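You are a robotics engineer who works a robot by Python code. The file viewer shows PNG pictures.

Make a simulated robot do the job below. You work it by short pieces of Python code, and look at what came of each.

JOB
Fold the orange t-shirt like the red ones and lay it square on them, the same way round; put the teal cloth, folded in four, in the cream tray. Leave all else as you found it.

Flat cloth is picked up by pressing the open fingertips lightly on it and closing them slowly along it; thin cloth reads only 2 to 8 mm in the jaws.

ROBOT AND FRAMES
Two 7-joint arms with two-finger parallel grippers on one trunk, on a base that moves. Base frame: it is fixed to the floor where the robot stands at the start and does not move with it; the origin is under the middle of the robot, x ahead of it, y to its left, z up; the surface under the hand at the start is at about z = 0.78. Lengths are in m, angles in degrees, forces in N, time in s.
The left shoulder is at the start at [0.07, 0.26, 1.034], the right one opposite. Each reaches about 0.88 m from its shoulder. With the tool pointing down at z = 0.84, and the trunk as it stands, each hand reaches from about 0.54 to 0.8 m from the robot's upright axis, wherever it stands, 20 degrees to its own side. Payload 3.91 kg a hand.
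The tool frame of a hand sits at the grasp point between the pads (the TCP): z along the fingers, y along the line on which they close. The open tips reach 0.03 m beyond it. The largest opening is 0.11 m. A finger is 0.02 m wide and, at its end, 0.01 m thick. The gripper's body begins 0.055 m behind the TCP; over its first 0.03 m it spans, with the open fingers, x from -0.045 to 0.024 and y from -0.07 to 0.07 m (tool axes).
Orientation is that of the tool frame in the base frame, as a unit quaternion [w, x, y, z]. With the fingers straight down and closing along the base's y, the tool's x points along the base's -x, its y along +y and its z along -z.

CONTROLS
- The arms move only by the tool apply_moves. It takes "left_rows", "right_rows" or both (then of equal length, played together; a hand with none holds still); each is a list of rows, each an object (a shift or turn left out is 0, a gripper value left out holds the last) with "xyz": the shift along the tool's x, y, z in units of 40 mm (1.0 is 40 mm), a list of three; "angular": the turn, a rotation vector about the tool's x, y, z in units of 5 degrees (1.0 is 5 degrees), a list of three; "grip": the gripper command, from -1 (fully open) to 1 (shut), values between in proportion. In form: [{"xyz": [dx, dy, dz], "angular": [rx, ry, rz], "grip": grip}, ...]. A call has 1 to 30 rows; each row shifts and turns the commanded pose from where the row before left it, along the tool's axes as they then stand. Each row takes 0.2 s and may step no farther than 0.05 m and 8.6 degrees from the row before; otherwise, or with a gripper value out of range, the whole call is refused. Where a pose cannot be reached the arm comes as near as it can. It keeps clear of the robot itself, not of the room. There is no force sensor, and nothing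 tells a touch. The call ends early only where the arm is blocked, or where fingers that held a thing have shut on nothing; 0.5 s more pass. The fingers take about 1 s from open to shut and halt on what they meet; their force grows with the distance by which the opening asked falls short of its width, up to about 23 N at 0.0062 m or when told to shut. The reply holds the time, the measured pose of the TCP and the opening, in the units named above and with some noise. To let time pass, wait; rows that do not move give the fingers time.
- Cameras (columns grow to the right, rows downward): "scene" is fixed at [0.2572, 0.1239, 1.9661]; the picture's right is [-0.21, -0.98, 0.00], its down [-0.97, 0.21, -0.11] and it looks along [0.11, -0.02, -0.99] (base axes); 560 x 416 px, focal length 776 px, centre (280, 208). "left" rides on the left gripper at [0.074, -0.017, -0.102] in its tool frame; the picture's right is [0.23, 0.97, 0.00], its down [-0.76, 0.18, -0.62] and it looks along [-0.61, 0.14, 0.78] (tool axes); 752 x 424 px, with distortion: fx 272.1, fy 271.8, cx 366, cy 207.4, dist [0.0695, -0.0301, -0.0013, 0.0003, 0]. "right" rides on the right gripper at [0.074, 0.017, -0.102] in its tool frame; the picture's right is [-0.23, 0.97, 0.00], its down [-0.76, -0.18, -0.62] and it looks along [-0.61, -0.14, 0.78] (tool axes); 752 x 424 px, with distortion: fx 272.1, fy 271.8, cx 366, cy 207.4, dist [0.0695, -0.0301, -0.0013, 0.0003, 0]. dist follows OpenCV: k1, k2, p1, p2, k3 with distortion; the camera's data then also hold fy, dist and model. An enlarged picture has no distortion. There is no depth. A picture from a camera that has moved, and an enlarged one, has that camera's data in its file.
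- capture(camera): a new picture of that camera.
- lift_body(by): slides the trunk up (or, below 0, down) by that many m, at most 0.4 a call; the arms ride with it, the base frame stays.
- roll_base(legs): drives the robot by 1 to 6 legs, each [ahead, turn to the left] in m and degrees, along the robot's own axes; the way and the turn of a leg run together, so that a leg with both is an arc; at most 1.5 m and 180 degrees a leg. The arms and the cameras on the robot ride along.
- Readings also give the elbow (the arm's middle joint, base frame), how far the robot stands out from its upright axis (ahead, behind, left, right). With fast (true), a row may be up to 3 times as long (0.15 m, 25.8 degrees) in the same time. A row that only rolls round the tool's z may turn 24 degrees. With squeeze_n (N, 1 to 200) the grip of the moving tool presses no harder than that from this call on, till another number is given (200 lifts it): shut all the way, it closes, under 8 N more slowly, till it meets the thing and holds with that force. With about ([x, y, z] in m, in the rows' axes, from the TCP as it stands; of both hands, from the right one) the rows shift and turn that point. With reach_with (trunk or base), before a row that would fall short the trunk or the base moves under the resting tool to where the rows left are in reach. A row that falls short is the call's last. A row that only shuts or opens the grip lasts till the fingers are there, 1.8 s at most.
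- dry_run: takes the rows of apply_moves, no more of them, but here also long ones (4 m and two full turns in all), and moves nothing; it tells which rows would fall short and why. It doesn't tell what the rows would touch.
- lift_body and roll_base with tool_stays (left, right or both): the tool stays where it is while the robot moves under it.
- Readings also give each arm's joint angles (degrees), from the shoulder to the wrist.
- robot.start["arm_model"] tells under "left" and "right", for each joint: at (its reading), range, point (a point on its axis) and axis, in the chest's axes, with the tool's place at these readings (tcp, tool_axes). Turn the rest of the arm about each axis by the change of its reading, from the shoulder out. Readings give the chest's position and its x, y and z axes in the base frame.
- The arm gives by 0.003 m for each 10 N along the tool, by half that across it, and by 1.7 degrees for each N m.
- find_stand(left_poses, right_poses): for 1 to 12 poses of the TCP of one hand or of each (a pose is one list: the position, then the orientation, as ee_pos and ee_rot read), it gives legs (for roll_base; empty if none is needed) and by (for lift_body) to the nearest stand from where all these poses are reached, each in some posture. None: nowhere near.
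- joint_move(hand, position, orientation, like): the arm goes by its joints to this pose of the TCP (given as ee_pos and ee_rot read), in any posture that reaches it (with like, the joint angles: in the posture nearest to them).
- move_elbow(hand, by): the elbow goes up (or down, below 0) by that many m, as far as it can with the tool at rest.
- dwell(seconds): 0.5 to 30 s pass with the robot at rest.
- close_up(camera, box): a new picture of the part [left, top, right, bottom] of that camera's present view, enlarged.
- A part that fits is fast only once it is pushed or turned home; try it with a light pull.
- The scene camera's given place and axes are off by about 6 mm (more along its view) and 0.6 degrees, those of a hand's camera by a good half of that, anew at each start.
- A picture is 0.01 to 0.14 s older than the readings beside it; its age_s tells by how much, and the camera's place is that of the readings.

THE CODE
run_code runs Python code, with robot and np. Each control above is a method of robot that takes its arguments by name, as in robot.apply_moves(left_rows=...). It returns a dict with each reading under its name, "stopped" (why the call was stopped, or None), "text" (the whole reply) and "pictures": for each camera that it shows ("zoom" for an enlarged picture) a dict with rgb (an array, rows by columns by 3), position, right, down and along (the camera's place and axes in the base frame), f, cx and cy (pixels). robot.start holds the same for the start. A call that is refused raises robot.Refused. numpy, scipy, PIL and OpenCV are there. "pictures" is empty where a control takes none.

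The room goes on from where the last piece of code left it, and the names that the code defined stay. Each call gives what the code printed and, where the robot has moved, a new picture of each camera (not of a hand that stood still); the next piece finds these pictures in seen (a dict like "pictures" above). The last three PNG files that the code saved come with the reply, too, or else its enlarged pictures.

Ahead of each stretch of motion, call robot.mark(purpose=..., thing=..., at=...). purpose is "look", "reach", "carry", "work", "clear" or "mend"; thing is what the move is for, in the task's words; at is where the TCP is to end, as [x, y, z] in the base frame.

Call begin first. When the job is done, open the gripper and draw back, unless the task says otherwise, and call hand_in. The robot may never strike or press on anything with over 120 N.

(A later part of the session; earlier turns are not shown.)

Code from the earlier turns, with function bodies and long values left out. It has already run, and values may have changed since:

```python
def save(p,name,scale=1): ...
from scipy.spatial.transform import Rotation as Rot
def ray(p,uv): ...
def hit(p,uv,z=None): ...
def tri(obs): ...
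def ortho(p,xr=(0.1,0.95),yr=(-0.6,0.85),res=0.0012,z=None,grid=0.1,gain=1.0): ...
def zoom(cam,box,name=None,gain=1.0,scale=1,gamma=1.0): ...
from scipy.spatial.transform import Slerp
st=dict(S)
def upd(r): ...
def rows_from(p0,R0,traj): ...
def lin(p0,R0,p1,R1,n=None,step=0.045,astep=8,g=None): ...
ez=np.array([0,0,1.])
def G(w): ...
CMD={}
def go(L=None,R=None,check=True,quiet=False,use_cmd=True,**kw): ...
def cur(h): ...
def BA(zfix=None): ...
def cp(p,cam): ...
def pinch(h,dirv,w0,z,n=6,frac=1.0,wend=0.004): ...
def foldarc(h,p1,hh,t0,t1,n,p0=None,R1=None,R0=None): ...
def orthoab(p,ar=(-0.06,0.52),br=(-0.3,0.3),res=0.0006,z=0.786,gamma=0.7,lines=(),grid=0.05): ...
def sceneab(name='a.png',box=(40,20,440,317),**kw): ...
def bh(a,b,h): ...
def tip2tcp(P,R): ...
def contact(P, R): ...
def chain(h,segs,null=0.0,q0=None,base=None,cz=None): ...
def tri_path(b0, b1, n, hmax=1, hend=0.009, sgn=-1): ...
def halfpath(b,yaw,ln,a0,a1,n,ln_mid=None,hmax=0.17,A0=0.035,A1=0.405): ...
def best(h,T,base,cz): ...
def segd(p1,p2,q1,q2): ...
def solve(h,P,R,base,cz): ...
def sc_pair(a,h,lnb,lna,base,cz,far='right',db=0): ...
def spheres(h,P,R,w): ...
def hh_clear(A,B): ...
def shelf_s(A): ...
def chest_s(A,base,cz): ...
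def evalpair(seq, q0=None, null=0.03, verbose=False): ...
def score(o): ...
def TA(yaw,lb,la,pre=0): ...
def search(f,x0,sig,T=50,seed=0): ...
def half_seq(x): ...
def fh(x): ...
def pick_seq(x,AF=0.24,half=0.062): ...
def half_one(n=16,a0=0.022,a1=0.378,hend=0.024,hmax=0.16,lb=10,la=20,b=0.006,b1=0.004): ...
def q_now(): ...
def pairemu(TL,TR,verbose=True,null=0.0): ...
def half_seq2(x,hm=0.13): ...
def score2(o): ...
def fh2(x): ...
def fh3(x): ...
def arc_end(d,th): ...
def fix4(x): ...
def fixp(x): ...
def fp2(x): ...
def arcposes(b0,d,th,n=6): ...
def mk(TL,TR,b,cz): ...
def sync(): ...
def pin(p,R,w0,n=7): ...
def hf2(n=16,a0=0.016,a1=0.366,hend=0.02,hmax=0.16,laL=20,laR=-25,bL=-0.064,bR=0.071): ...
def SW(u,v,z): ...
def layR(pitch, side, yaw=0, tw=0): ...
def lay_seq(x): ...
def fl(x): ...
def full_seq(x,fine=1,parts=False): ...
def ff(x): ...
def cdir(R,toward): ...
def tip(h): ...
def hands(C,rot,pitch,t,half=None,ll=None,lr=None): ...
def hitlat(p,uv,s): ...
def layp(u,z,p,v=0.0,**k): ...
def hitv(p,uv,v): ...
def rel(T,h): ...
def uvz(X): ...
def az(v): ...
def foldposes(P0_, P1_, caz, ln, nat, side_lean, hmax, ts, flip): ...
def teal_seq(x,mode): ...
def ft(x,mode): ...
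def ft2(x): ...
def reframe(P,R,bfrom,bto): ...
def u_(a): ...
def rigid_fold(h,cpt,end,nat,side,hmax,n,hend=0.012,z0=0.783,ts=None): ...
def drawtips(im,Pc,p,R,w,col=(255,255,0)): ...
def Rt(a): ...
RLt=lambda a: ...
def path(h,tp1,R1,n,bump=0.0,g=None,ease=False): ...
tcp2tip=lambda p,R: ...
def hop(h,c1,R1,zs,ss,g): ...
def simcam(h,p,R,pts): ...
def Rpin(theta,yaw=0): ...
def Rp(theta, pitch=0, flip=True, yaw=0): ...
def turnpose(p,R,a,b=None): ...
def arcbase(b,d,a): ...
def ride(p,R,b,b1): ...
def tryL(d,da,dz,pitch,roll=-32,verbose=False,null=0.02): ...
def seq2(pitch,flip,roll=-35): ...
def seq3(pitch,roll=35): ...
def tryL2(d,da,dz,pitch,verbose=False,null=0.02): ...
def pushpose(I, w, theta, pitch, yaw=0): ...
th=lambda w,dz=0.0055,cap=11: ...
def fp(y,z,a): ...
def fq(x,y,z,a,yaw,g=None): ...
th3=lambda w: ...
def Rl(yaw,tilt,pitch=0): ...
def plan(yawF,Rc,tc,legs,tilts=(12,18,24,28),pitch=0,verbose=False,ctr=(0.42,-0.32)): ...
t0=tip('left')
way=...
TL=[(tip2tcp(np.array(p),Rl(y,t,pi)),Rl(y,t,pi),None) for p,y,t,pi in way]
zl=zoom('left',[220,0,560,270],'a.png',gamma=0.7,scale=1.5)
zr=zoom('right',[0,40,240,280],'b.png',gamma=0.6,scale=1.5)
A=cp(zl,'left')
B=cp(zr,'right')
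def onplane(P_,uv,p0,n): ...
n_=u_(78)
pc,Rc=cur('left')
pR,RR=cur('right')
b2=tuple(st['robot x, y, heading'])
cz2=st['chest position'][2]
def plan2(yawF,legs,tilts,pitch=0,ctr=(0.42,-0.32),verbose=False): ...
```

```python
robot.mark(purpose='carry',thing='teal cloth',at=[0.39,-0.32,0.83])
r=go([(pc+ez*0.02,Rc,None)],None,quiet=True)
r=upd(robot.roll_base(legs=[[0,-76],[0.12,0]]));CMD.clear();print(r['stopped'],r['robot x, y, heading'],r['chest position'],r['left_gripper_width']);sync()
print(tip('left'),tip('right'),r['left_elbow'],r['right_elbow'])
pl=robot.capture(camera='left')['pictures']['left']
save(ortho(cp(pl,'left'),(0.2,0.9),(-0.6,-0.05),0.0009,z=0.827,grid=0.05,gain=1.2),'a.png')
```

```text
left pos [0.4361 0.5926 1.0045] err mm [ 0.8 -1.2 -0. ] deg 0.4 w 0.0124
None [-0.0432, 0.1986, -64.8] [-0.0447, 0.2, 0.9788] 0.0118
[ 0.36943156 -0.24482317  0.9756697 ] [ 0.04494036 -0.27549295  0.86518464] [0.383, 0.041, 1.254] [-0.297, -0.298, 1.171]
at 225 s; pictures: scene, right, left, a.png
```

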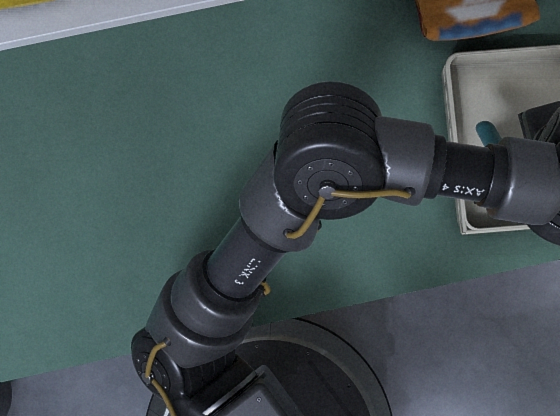

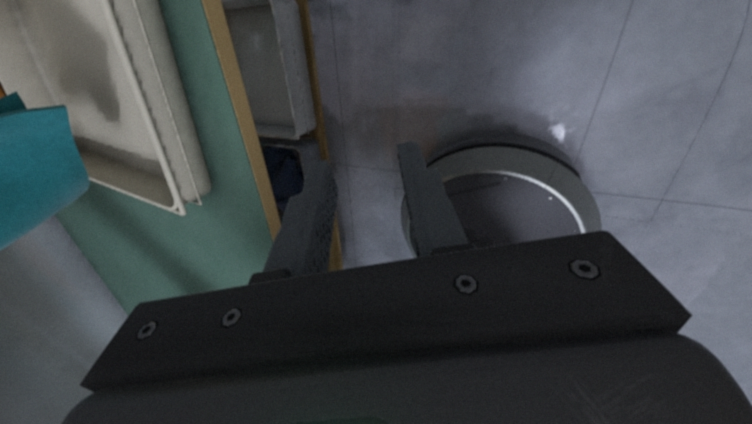

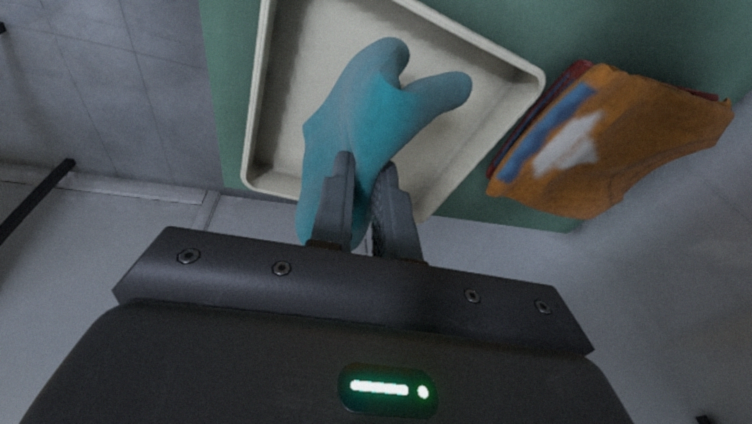

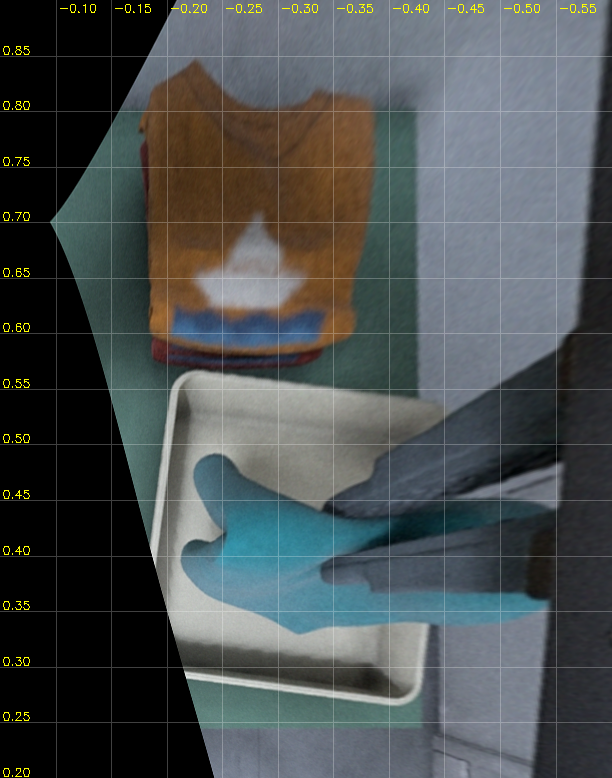

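```python
YF=-96.5;u=u_(YF+90);CT=np.array([0.418,-0.316,0])
def lp(s,z,t,g=None,pi=3):
    R=Rl(YF+1.5,t,pi);return (tip2tcp(CT+u*s+ez*z,R),R,g)
a=lp(0.040,0.925,29)
t0=tip('left');R0=cur('left')[1];sl=Slerp([0,1],Rot.concatenate([R0,a[1]]));t1=a[0]+0.03*a[1].apply([0,0,1])
TL=[]
for s,sz in zip((0.15,0.38,0.62,0.85,1.0),(0.03,0.12,0.3,0.6,1.0)):
    tp=t0+(t1-t0)*np.array([s,s,sz]);TL.append((tip2tcp(tp,sl(s)),sl(s),None))
TL+=[lp(0.039,0.908,31),lp(0.031,0.893,32),lp(0.019,0.878,32),lp(0.006,0.862,32)]
TL2=[lp(-0.007,0.845,31),lp(-0.018,0.829,30),lp(-0.027,0.815,28),lp(-0.032,0.806,27)]
sync();o=pairemu(TL+TL2,None,verbose=True)
print(robot.dry_run(left_rows=rows_from(*cur('left'),TL+TL2))['text'])
if o[:,0].max()<0.002 and o[:,2].min()>0.03:
    robot.mark(purpose='carry',thing='teal cloth',at=[float(v) for v in TL2[-1][0]])
    r=go(TL,None)
    zl=zoom('left',[220,0,560,270],'a.png',gamma=0.8,scale=1.5)
    zr=zoom('right',[0,0,260,220],'b.png',gamma=0.8,scale=1.5)
```

```text
L e0.000 m 11 sh0.137 ch0.188 | R e0.000 m 14 sh0.525 ch0.202 | hh 0.219 [ 140   10 -129   80  -73   40  127] [ 126   33 -104  130  -59    7   28]
L e0.000 m 11 sh0.133 ch0.180 | R e0.000 m 14 sh0.525 ch0.202 | hh 0.228 [ 138    6 -134   75  -73   39  122] [ 126   33 -104  130  -59    7   28]
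L e0.000 m  9 sh0.130 ch0.176 | R e0.000 m 14 sh0.525 ch0.202 | hh 0.235 [ 136    2 -138   70  -73   37  117] [ 126   33 -104  130  -59    7   28]
L e0.000 m  5 sh0.132 ch0.175 | R e0.000 m 14 sh0.525 ch0.202 | hh 0.240 [ 133   -1 -142   66  -72   35  114] [ 126   33 -104  130  -59    7   28]
L e0.000 m  2 sh0.140 ch0.179 | R e0.000 m 14 sh0.525 ch0.202 | hh 0.244 [ 130   -3 -145   65  -71   32  114] [ 126   33 -104  130  -59    7   28]
L e0.000 m  3 sh0.157 ch0.181 | R e0.000 m 14 sh0.525 ch0.202 | hh 0.237 [ 129   -3 -144   68  -70   28  117] [ 126   33 -104  130  -59    7   28]
L e0.000 m  4 sh0.175 ch0.182 | R e0.000 m 14 sh0.525 ch0.202 | hh 0.223 [ 128   -3 -143   70  -70   25  120] [ 126   33 -104  130  -59    7   28]
L e0.000 m  5 sh0.189 ch0.183 | R e0.000 m 14 sh0.525 ch0.202 | hh 0.207 [ 127   -3 -142   73  -70   24  123] [ 126   33 -104  130  -59    7   28]
L e0.000 m  7 sh0.191 ch0.184 | R e0.000 m 14 sh0.525 ch0.202 | hh 0.190 [ 126   -4 -140   75  -70   22  126] [ 126   33 -104  130  -59    7   28]
L e0.000 m  8 sh0.191 ch0.186 | R e0.000 m 14 sh0.525 ch0.202 | hh 0.177 [ 125   -4 -139   76  -70   21  129] [ 126   33 -104  130  -59    7   28]
L e0.000 m  9 sh0.190 ch0.188 | R e0.000 m 14 sh0.525 ch0.202 | hh 0.167 [ 124   -4 -138   78  -69   20  131] [ 126   33 -104  130  -59    7   28]
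L e0.000 m 10 sh0.186 ch0.192 | R e0.000 m 14 sh0.525 ch0.202 | hh 0.163 [ 123   -4 -137   78  -68   20  132] [ 126   33 -104  130  -59    7   28]
L e0.000 m 10 sh0.184 ch0.194 | R e0.000 m 14 sh0.525 ch0.202 | hh 0.161 [ 122   -3 -137   79  -68   20  133] [ 126   33 -104  130  -59    7   28]
min: err 0.000 margin 2 shelf 0.130 chest 0.175 hh 0.161
every row is in reach
left pos [ 0.4084 -0.3144  0.8872] err mm [ 0.1 -0.7 -0.2] deg 0.1 w 0.0115
   left q [126.1, -3.6, -139.8, 74.8, -70.5, 21.5, 125.8] elb [0.316, -0.06, 1.181]
   right q [126.4, 32.8, -104.5, 129.5, -59.2, 7.3, 27.6] elb [-0.298, -0.298, 1.171]
   base [-0.0432, 0.1986, -64.8] chest [-0.0445, 0.1993, 0.9785] t 227.3
at 227 s; pictures: scene, left, a.png, b.png
```

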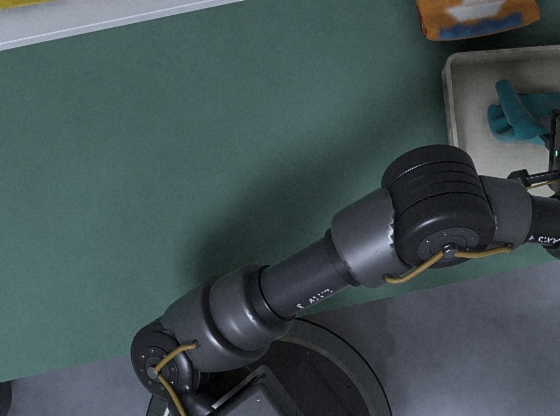

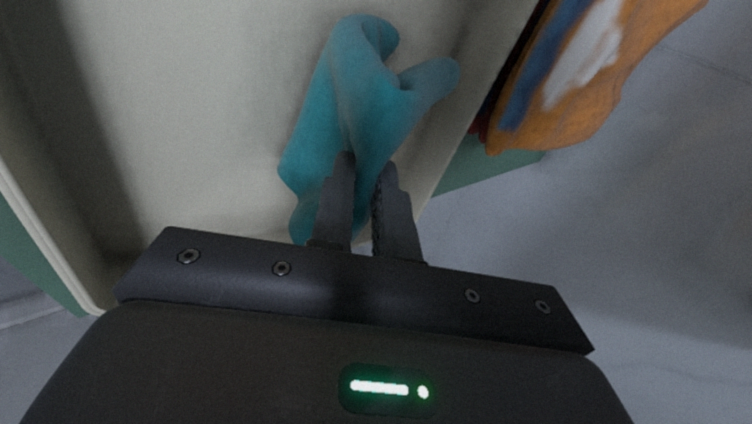

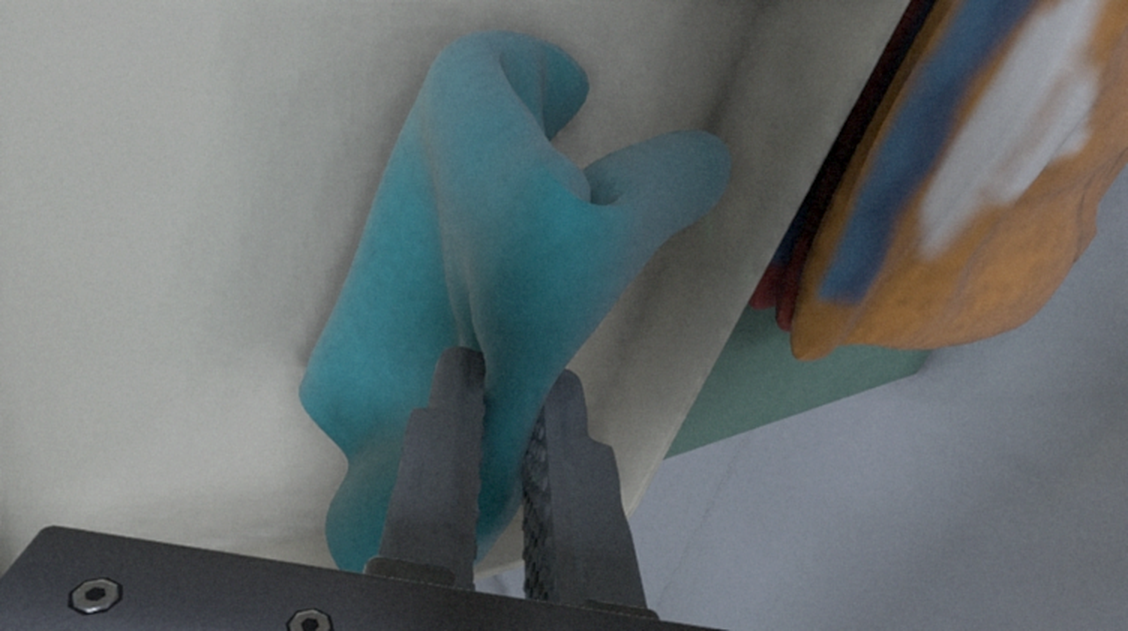

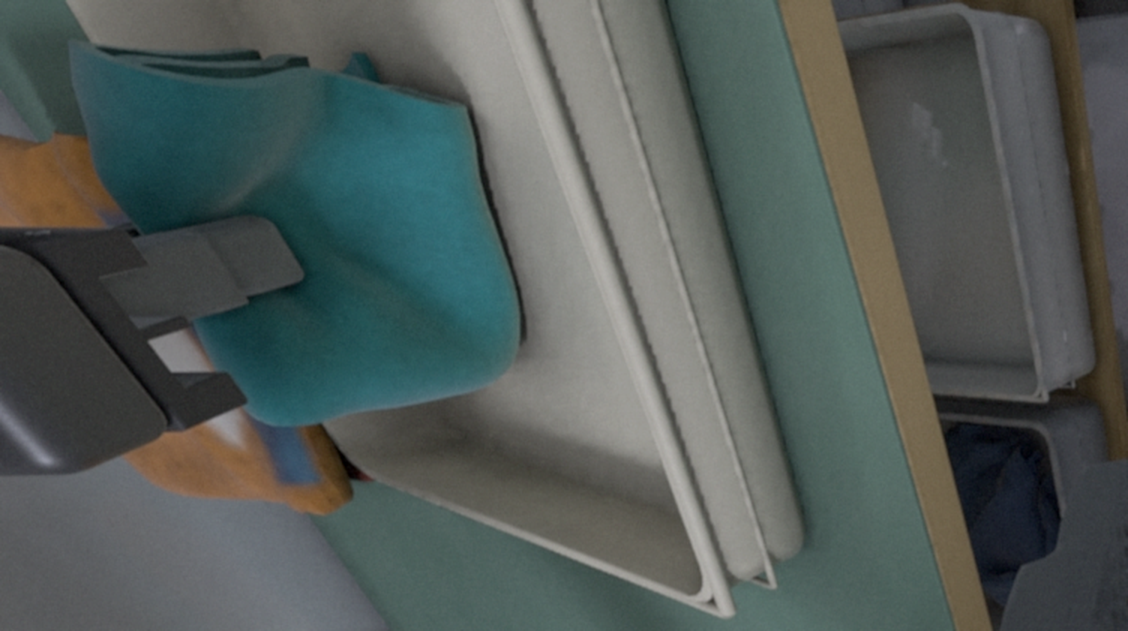

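```python
zs=zoom('scene',[470,65,560,160],'a.png',gamma=0.7,scale=2)
zr2=zoom('right',[30,0,150,110],'b.png',gamma=0.7,scale=1.5)
A=cp(zl,'left');B=cp(zr,'right')
print('far knee',tri([(A,(301/1.5,392/1.5)),(B,(467/1.5,105/1.5))]))
print('near knee',tri([(A,(470/1.5,35/1.5)),(B,(512/1.5,365/1.5))]))
print([hit(B,np.array(uv)/1.5,0.786).round(3) for uv in((472,110),(500,225),(526,335))],tip('left'))
```

```text
far knee (array([ 0.39506059, -0.3589984 ,  0.78964201]), [0.002434435216573461, 0.002434435216573415])
near knee (array([ 0.44465263, -0.25782552,  0.79472691]), [5.204076042264292e-05, 5.204076042290902e-05])
[array([ 0.397, -0.356,  0.786]), array([ 0.416, -0.316,  0.786]), array([ 0.439, -0.27 ,  0.786])] [ 0.42396143 -0.31667922  0.862     ]
at 227 s; pictures: a.png, b.png
```

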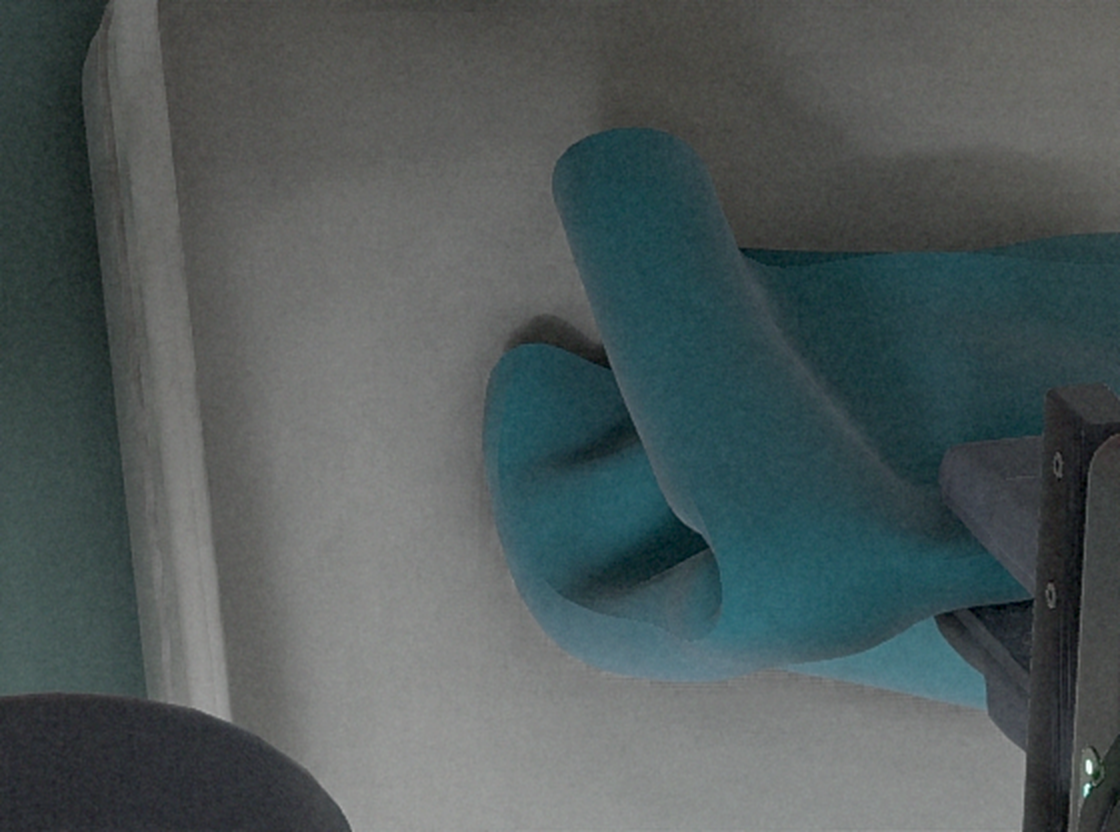

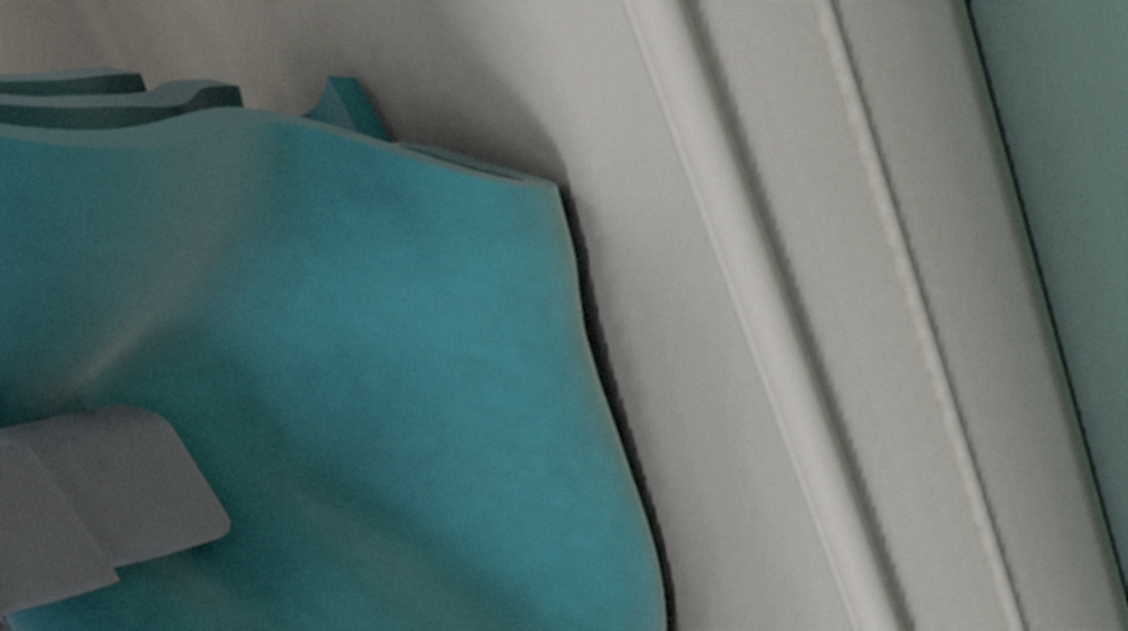

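```python
B2=cp(zr2,'right');S=cp(zs,'scene')
for nm,uv in(('knee',(558,187)),('outer edge',(400,145)),('inner corner',(345,78))):print(nm,[hit(B2,np.array(uv)/1.5,z).round(3) for z in(0.787,0.792)])
print('lower loop corner',tri([(S,(515/2,348/2)),(A,(583/1.5,80/1.5))]),hit(S,(515/2,348/2),0.795))
print('upper loop corner',tri([(S,(610/2,130/2)),(A,(722/1.5,145/1.5))]))
print('tray floor: near foot',[hit(cp(zl,'left'),np.array(uv)/1.5,0.785).round(3) for uv in((20,560),(700,130),(590,370))])
pl=robot.capture(camera='left')['pictures']['left']
save(ortho(cp(pl,'left'),(0.24,0.60),(-0.5,-0.15),0.0005,z=0.786,grid=0.05,gain=1.2),'a.png')
```

```text
knee [array([ 0.398, -0.357,  0.787]), array([ 0.387, -0.356,  0.792])]
outer edge [array([ 0.446, -0.367,  0.787]), array([ 0.435, -0.366,  0.792])]
inner corner [array([ 0.454, -0.378,  0.787]), array([ 0.442, -0.377,  0.792])]
lower loop corner (array([ 0.4851406 , -0.26911268,  0.7926972 ]), [0.0012328783717571153, 0.0012328783717572127]) [ 0.48491392 -0.26963713  0.795     ]
upper loop corner (array([ 0.5122247 , -0.2788073 ,  0.82891059]), [0.004543806783197777, 0.004543806783197661])
tray floor: near foot [array([ 0.303, -0.41 ,  0.785]), array([ 0.548, -0.285,  0.785]), array([ 0.528, -0.386,  0.785])]
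at 227 s; pictures: a.png
```

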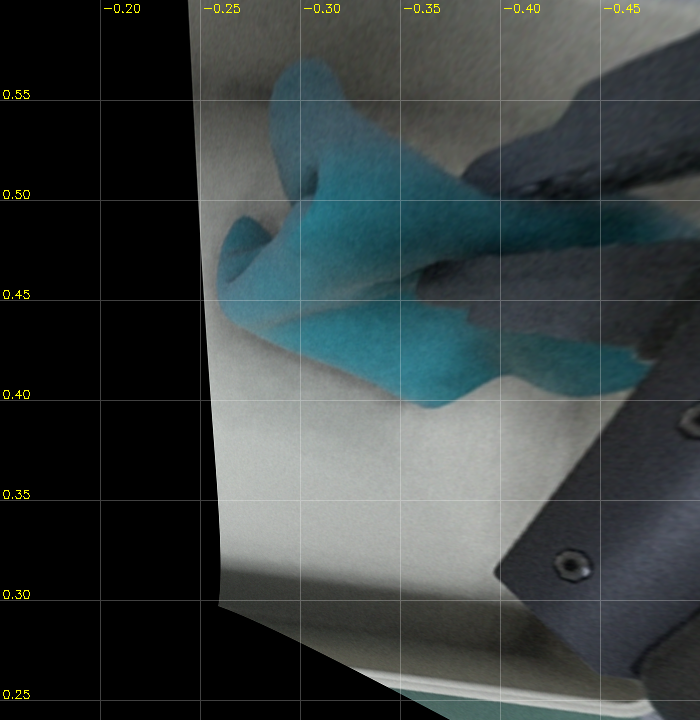

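```python
def lq(s,lat,z,t,yaw,g=None,pi=2):
    R=Rl(yaw,t,pi);return (tip2tcp(CT+u*s+u_(YF+180)*lat+ez*z,R),R,g)
TL2=[lq(-0.008,0.001,0.854,32,-96),lq(-0.022,0.002,0.843,31,-97),lq(-0.034,0.003,0.831,30,-98),lq(-0.045,0.004,0.819,28,-99),lq(-0.053,0.005,0.808,27,-99)]
print([(p+0.03*R.apply([0,0,1])).round(3) for p,R,g in TL2])
sync();o=pairemu(TL2,None,verbose=False)
robot.mark(purpose='carry',thing='teal cloth',at=[float(v) for v in TL2[-1][0]])
r=go(TL2,None)
zl=zoom('left',[220,0,560,270],'a.png',gamma=0.8,scale=1.5)
zr=zoom('right',[0,0,260,220],'b.png',gamma=0.8,scale=1.5)
zs=zoom('scene',[460,85,560,200],'c.png',gamma=0.7,scale=2)
```

```text
[array([ 0.41 , -0.314,  0.854]), array([ 0.396, -0.312,  0.843]), array([ 0.385, -0.309,  0.831]), array([ 0.374, -0.307,  0.819]), array([ 0.366, -0.305,  0.808])]
min: err 0.000 margin 8 shelf 0.187 chest 0.183 hh 0.140
left pos [ 0.3529 -0.3027  0.8347] err mm [ 0.3 -0.8 -0. ] deg 0.2 w 0.0115
   left q [123.3, -3.8, -135.1, 82.7, -67.6, 19.0, 132.9] elb [0.317, -0.069, 1.167]
   right q [126.4, 32.8, -104.5, 129.5, -59.2, 7.2, 27.6] elb [-0.297, -0.298, 1.171]
   base [-0.0432, 0.1986, -64.8] chest [-0.0446, 0.1996, 0.9788] t 229.0
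at 229 s; pictures: scene, left, a.png, b.png, c.png
```

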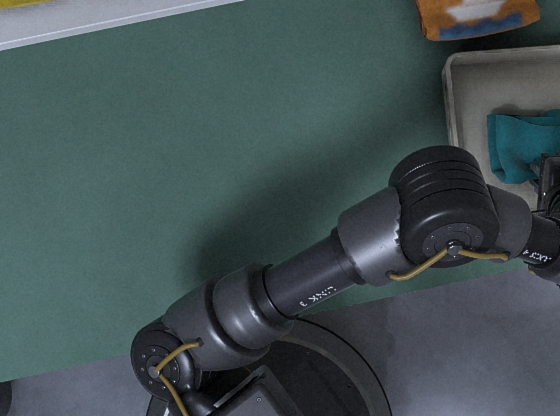

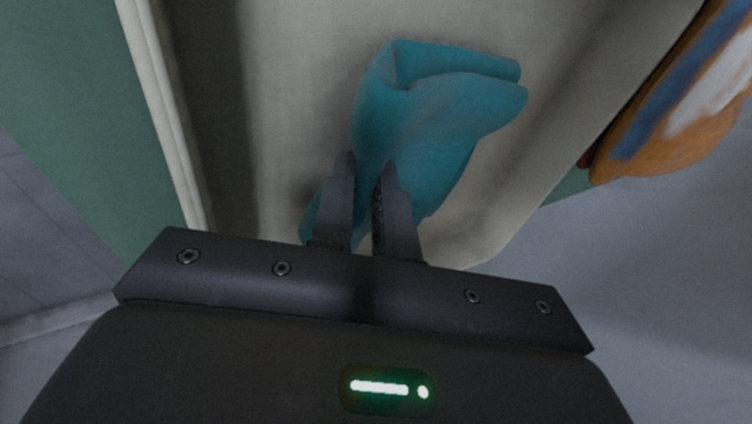

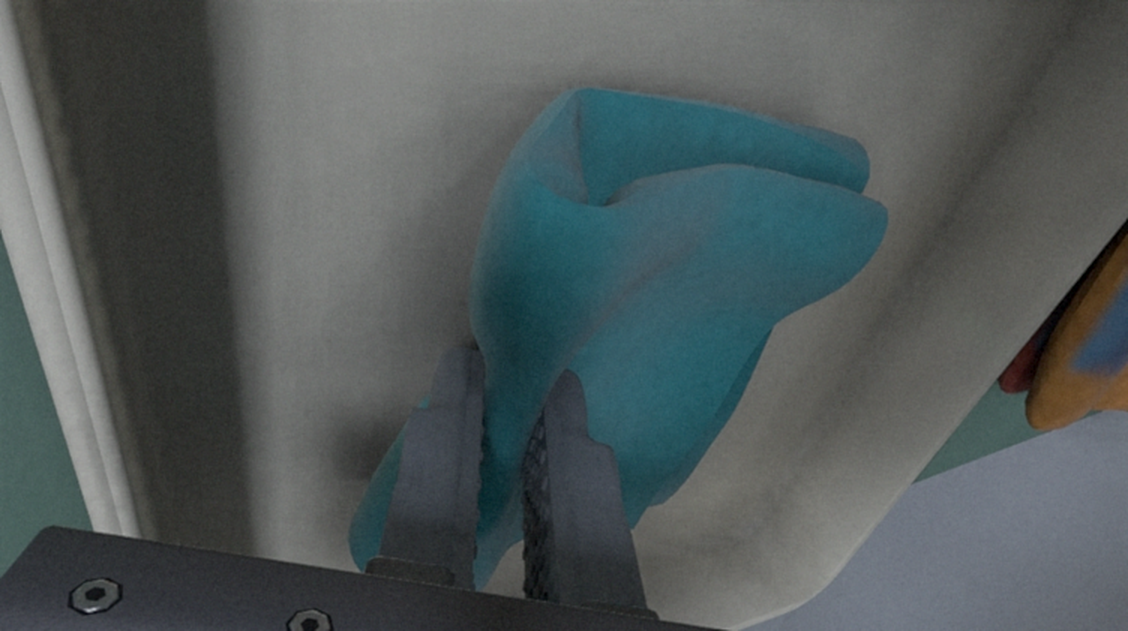

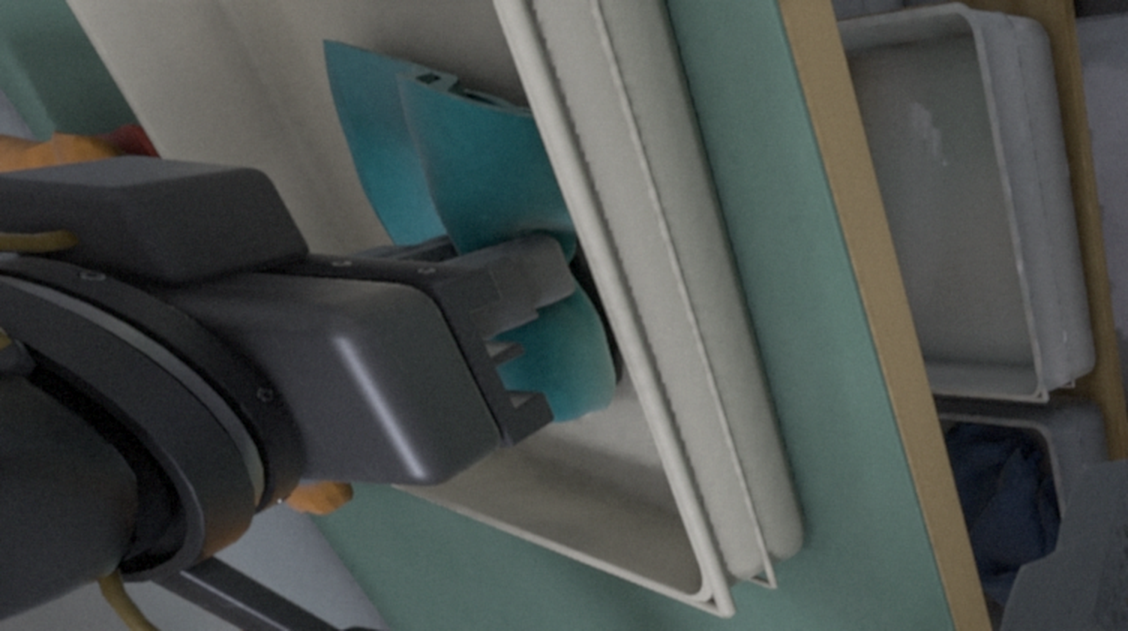

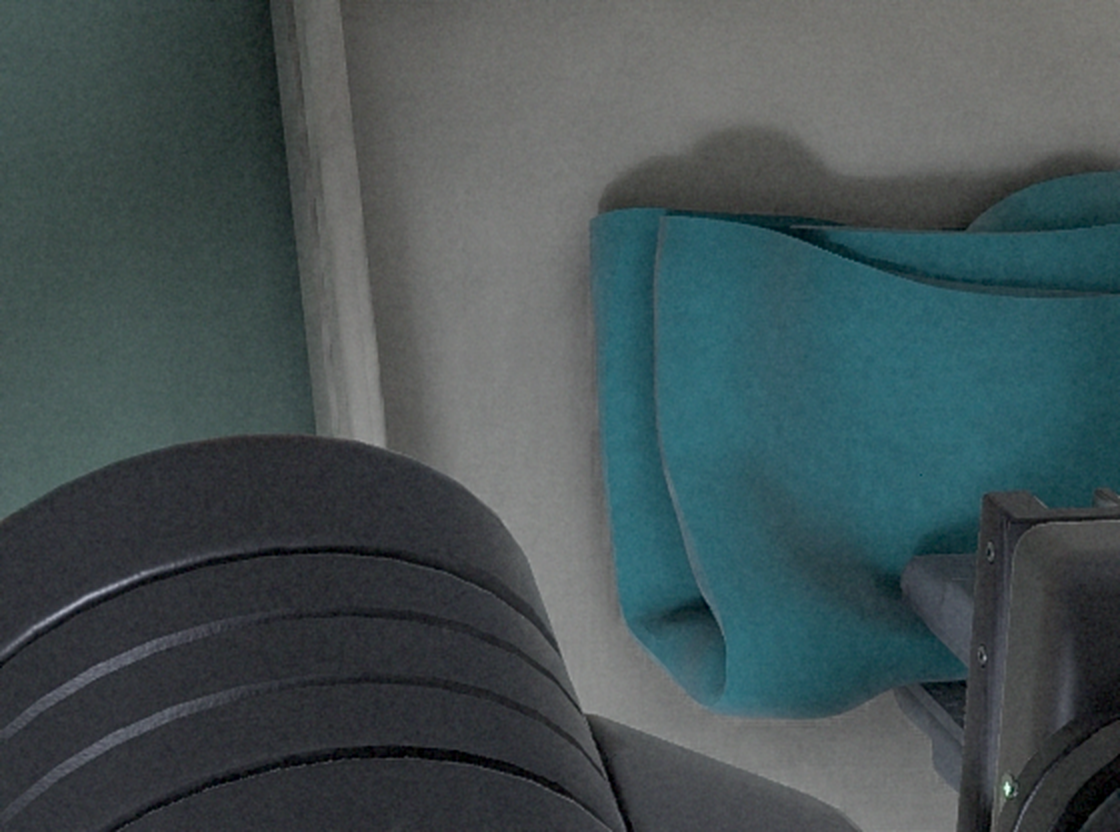

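```python
zl=zoom('left',[400,90,540,240],'a.png',gamma=0.6,scale=1.5)
zs=zoom('scene',[510,98,560,135],'b.png',gamma=0.6,scale=2)
zr=zoom('right',[50,0,140,70],'c.png',gamma=0.6,scale=1.5)
```

```text
at 229 s; pictures: a.png, b.png, c.png
```

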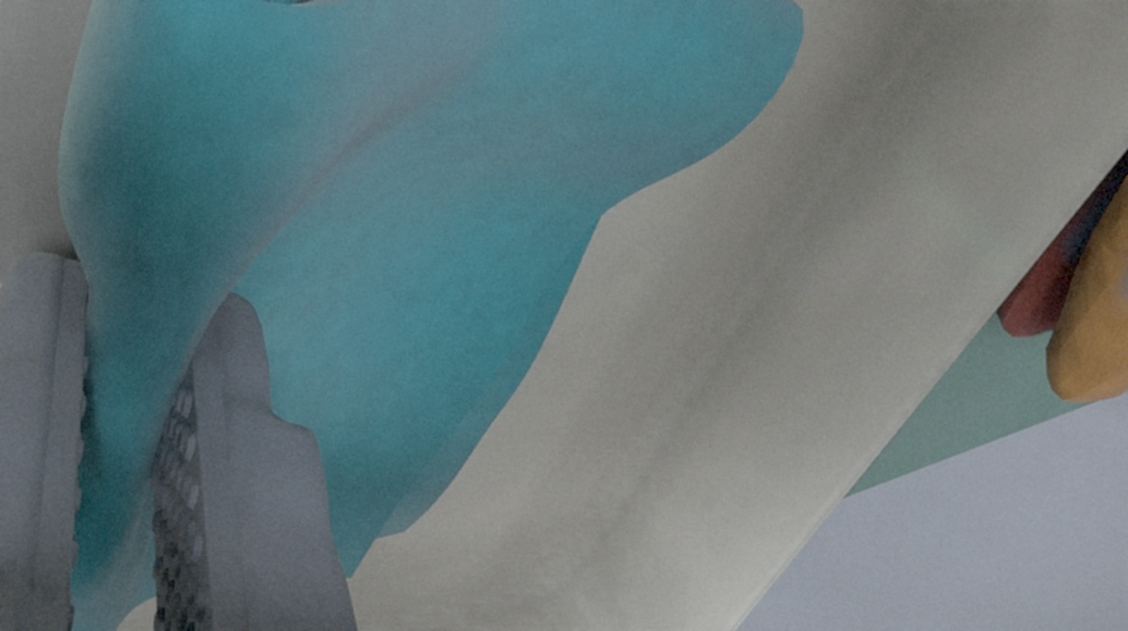

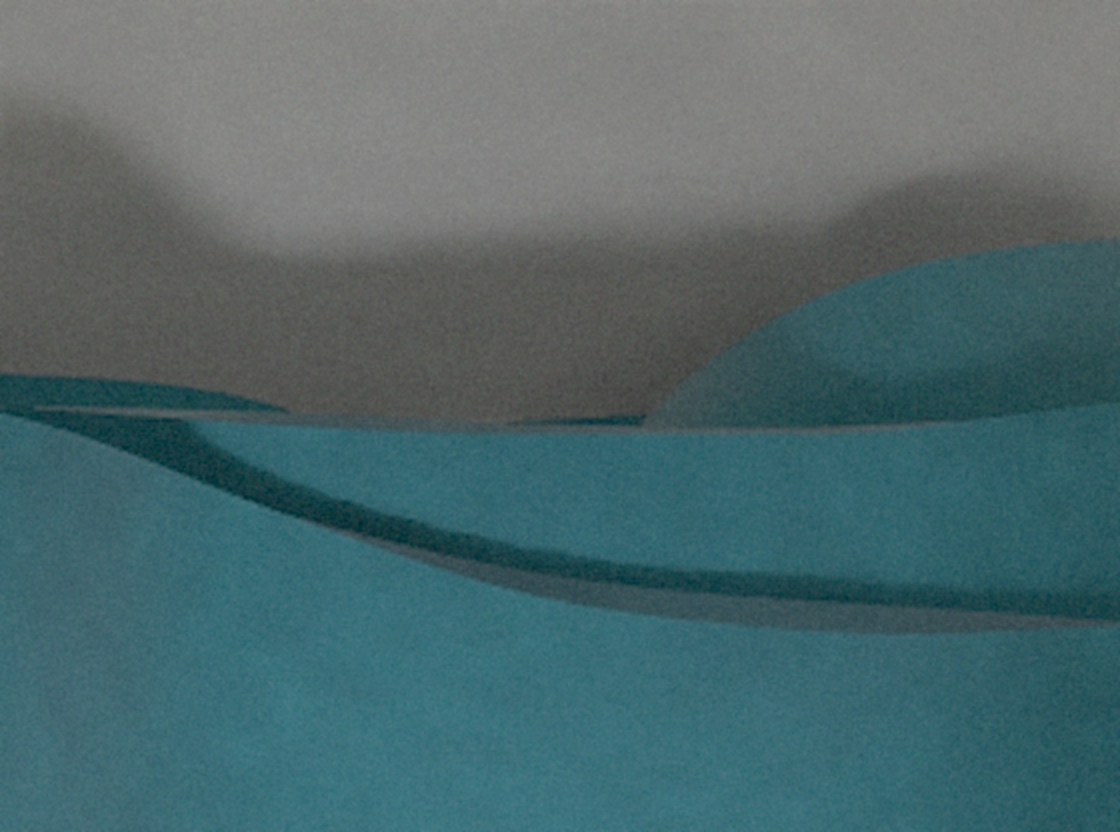

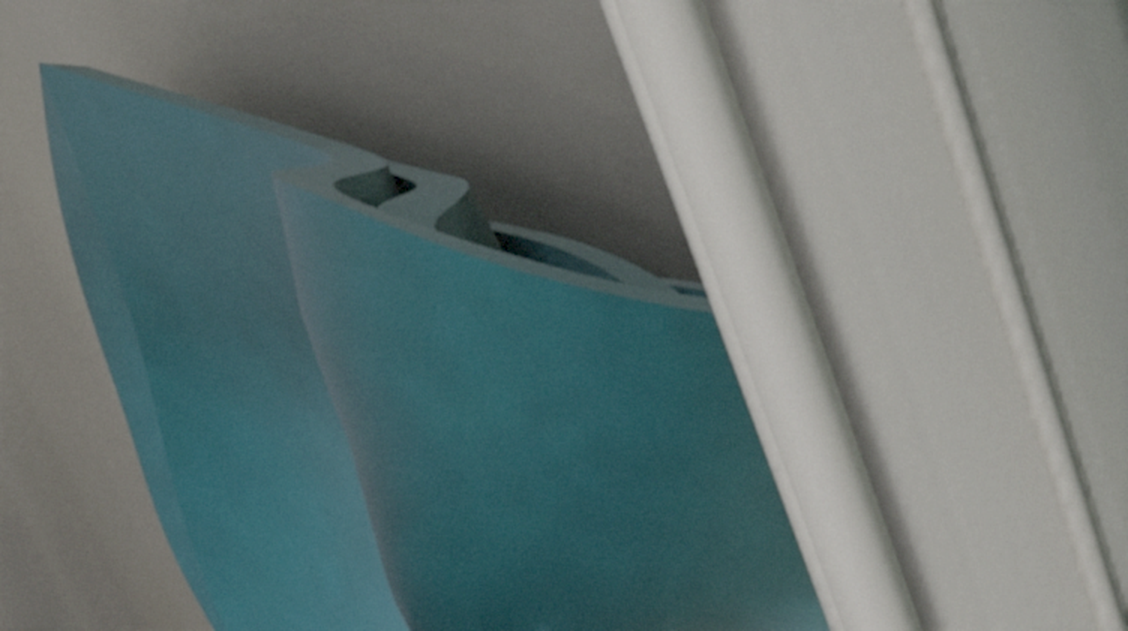

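```python
TL=[lq(-0.050,0.005,0.809,27,-99,G(0.022)),lq(-0.048,0.005,0.812,27,-99,G(0.034)),lq(-0.055,0.005,0.818,27,-99,G(0.042)),
    lq(-0.068,0.005,0.834,26,-99,G(0.046)),lq(-0.080,0.006,0.860,24,-99,G(0.05)),lq(-0.088,0.012,0.892,20,-99,G(0.07),pi=5),lq(-0.093,0.024,0.925,15,-99,-1.0,pi=9),lq(-0.095,0.036,0.952,11,-99,-1.0,pi=12)]
pR,RR=cur('right');TR=[(pR,RR,None)]*3+[(pR,RR,-1.0)]*5
sync();o=pairemu(TL,TR,verbose=False)
robot.mark(purpose='clear',thing='teal cloth',at=[float(v) for v in TL[-1][0]])
r=go(TL,TR)
pl=robot.capture(camera='left')['pictures']['left']
save(ortho(cp(pl,'left'),(0.24,0.60),(-0.5,-0.15),0.0005,z=0.797,grid=0.05,gain=1.2),'a.png')
zr=zoom('right',[0,0,260,220],'b.png',gamma=0.8,scale=1.5)
zs=zoom('scene',[460,85,560,215],'c.png',gamma=0.7,scale=2)
```

```text
min: err 0.000 margin 12 shelf 0.132 chest 0.175 hh 0.130
left pos [ 0.3234 -0.2624  0.9804] err mm [ 0.3  0.  -0.4] deg 0.3 w 0.1094
right pos [ 0.0332 -0.272   0.8918] err mm [ 0.1 -0.2 -0.2] deg 0.3 w 0.1096
   left q [138.7, 11.2, -122.4, 91.6, -66.1, 30.7, 131.8] elb [0.375, 0.03, 1.251]
   right q [126.3, 32.8, -104.5, 129.6, -59.2, 7.1, 27.5] elb [-0.298, -0.298, 1.171]
   base [-0.0432, 0.1986, -64.8] chest [-0.0443, 0.1995, 0.9796] t 231.2
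at 231 s; pictures: scene, right, left, a.png, b.png, c.png
```

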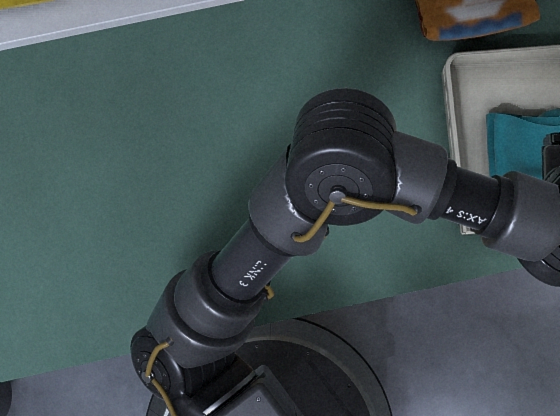

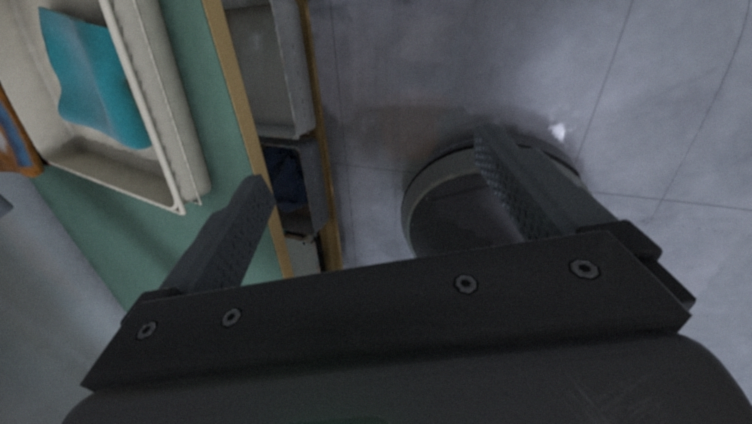

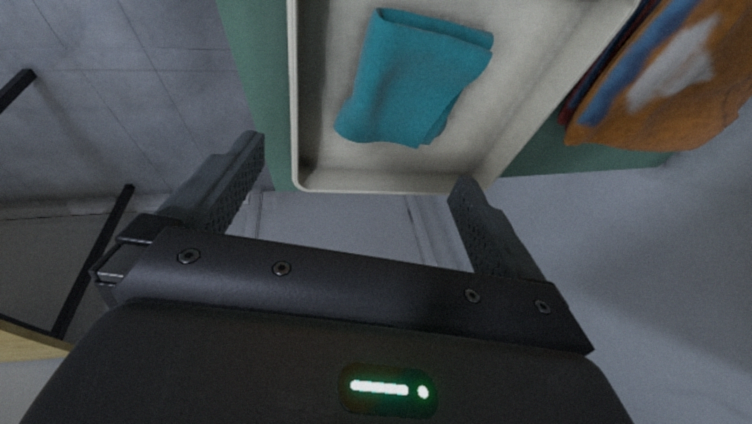

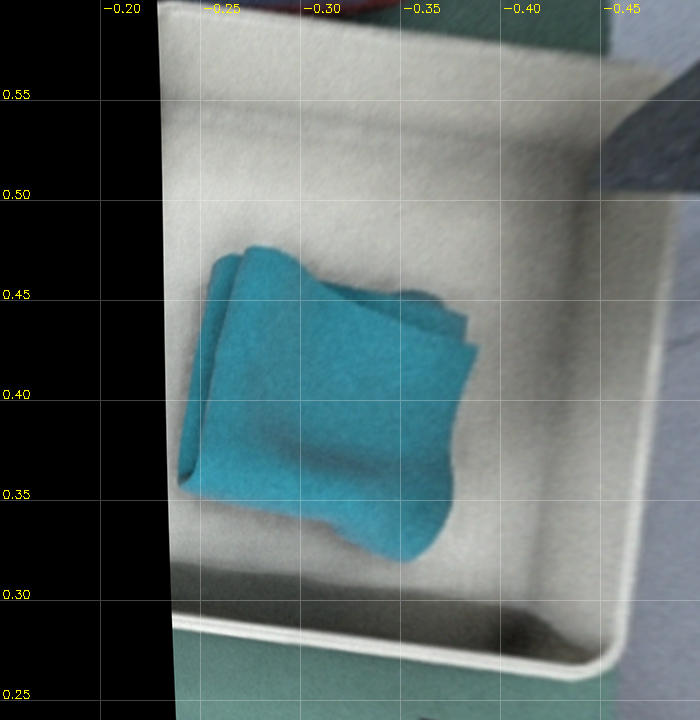

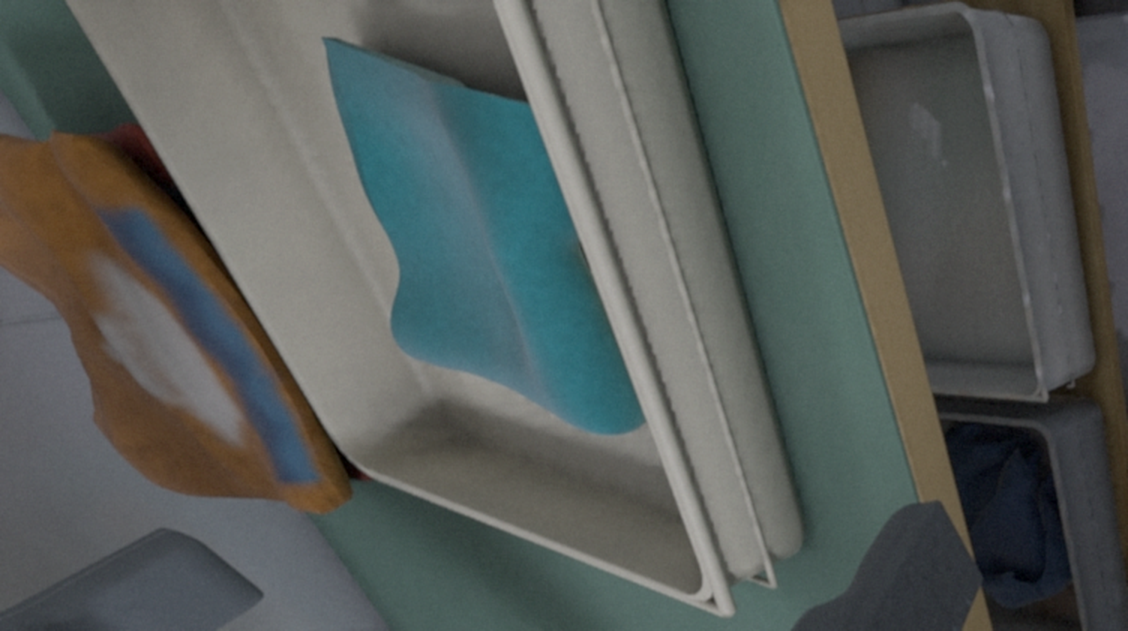

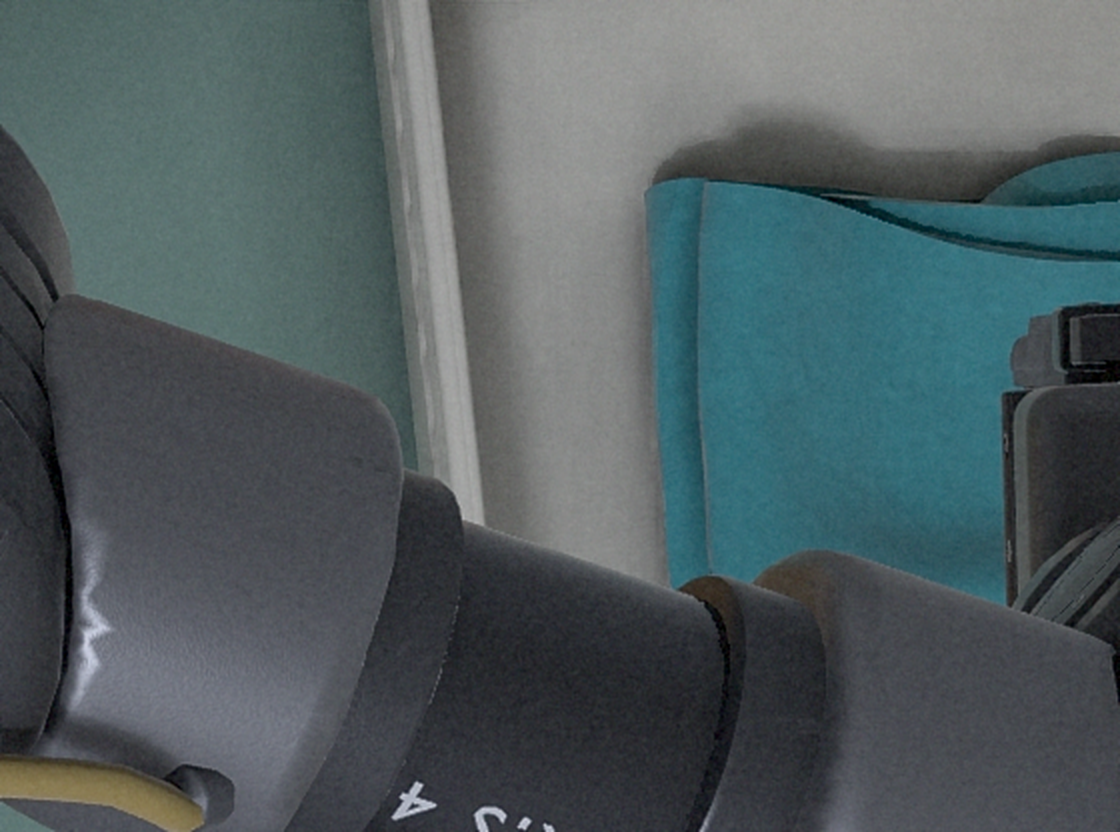

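```python
zl=zoom('left',[310,0,520,165],'a.png',gamma=0.7,scale=1.6)
zr=zoom('right',[30,0,170,160],'b.png',gamma=0.7,scale=1.6)
zl2=zoom('left',[540,0,752,175],'c.png',gamma=0.7,scale=1.6)
```

```text
at 231 s; pictures: a.png, b.png, c.png
```

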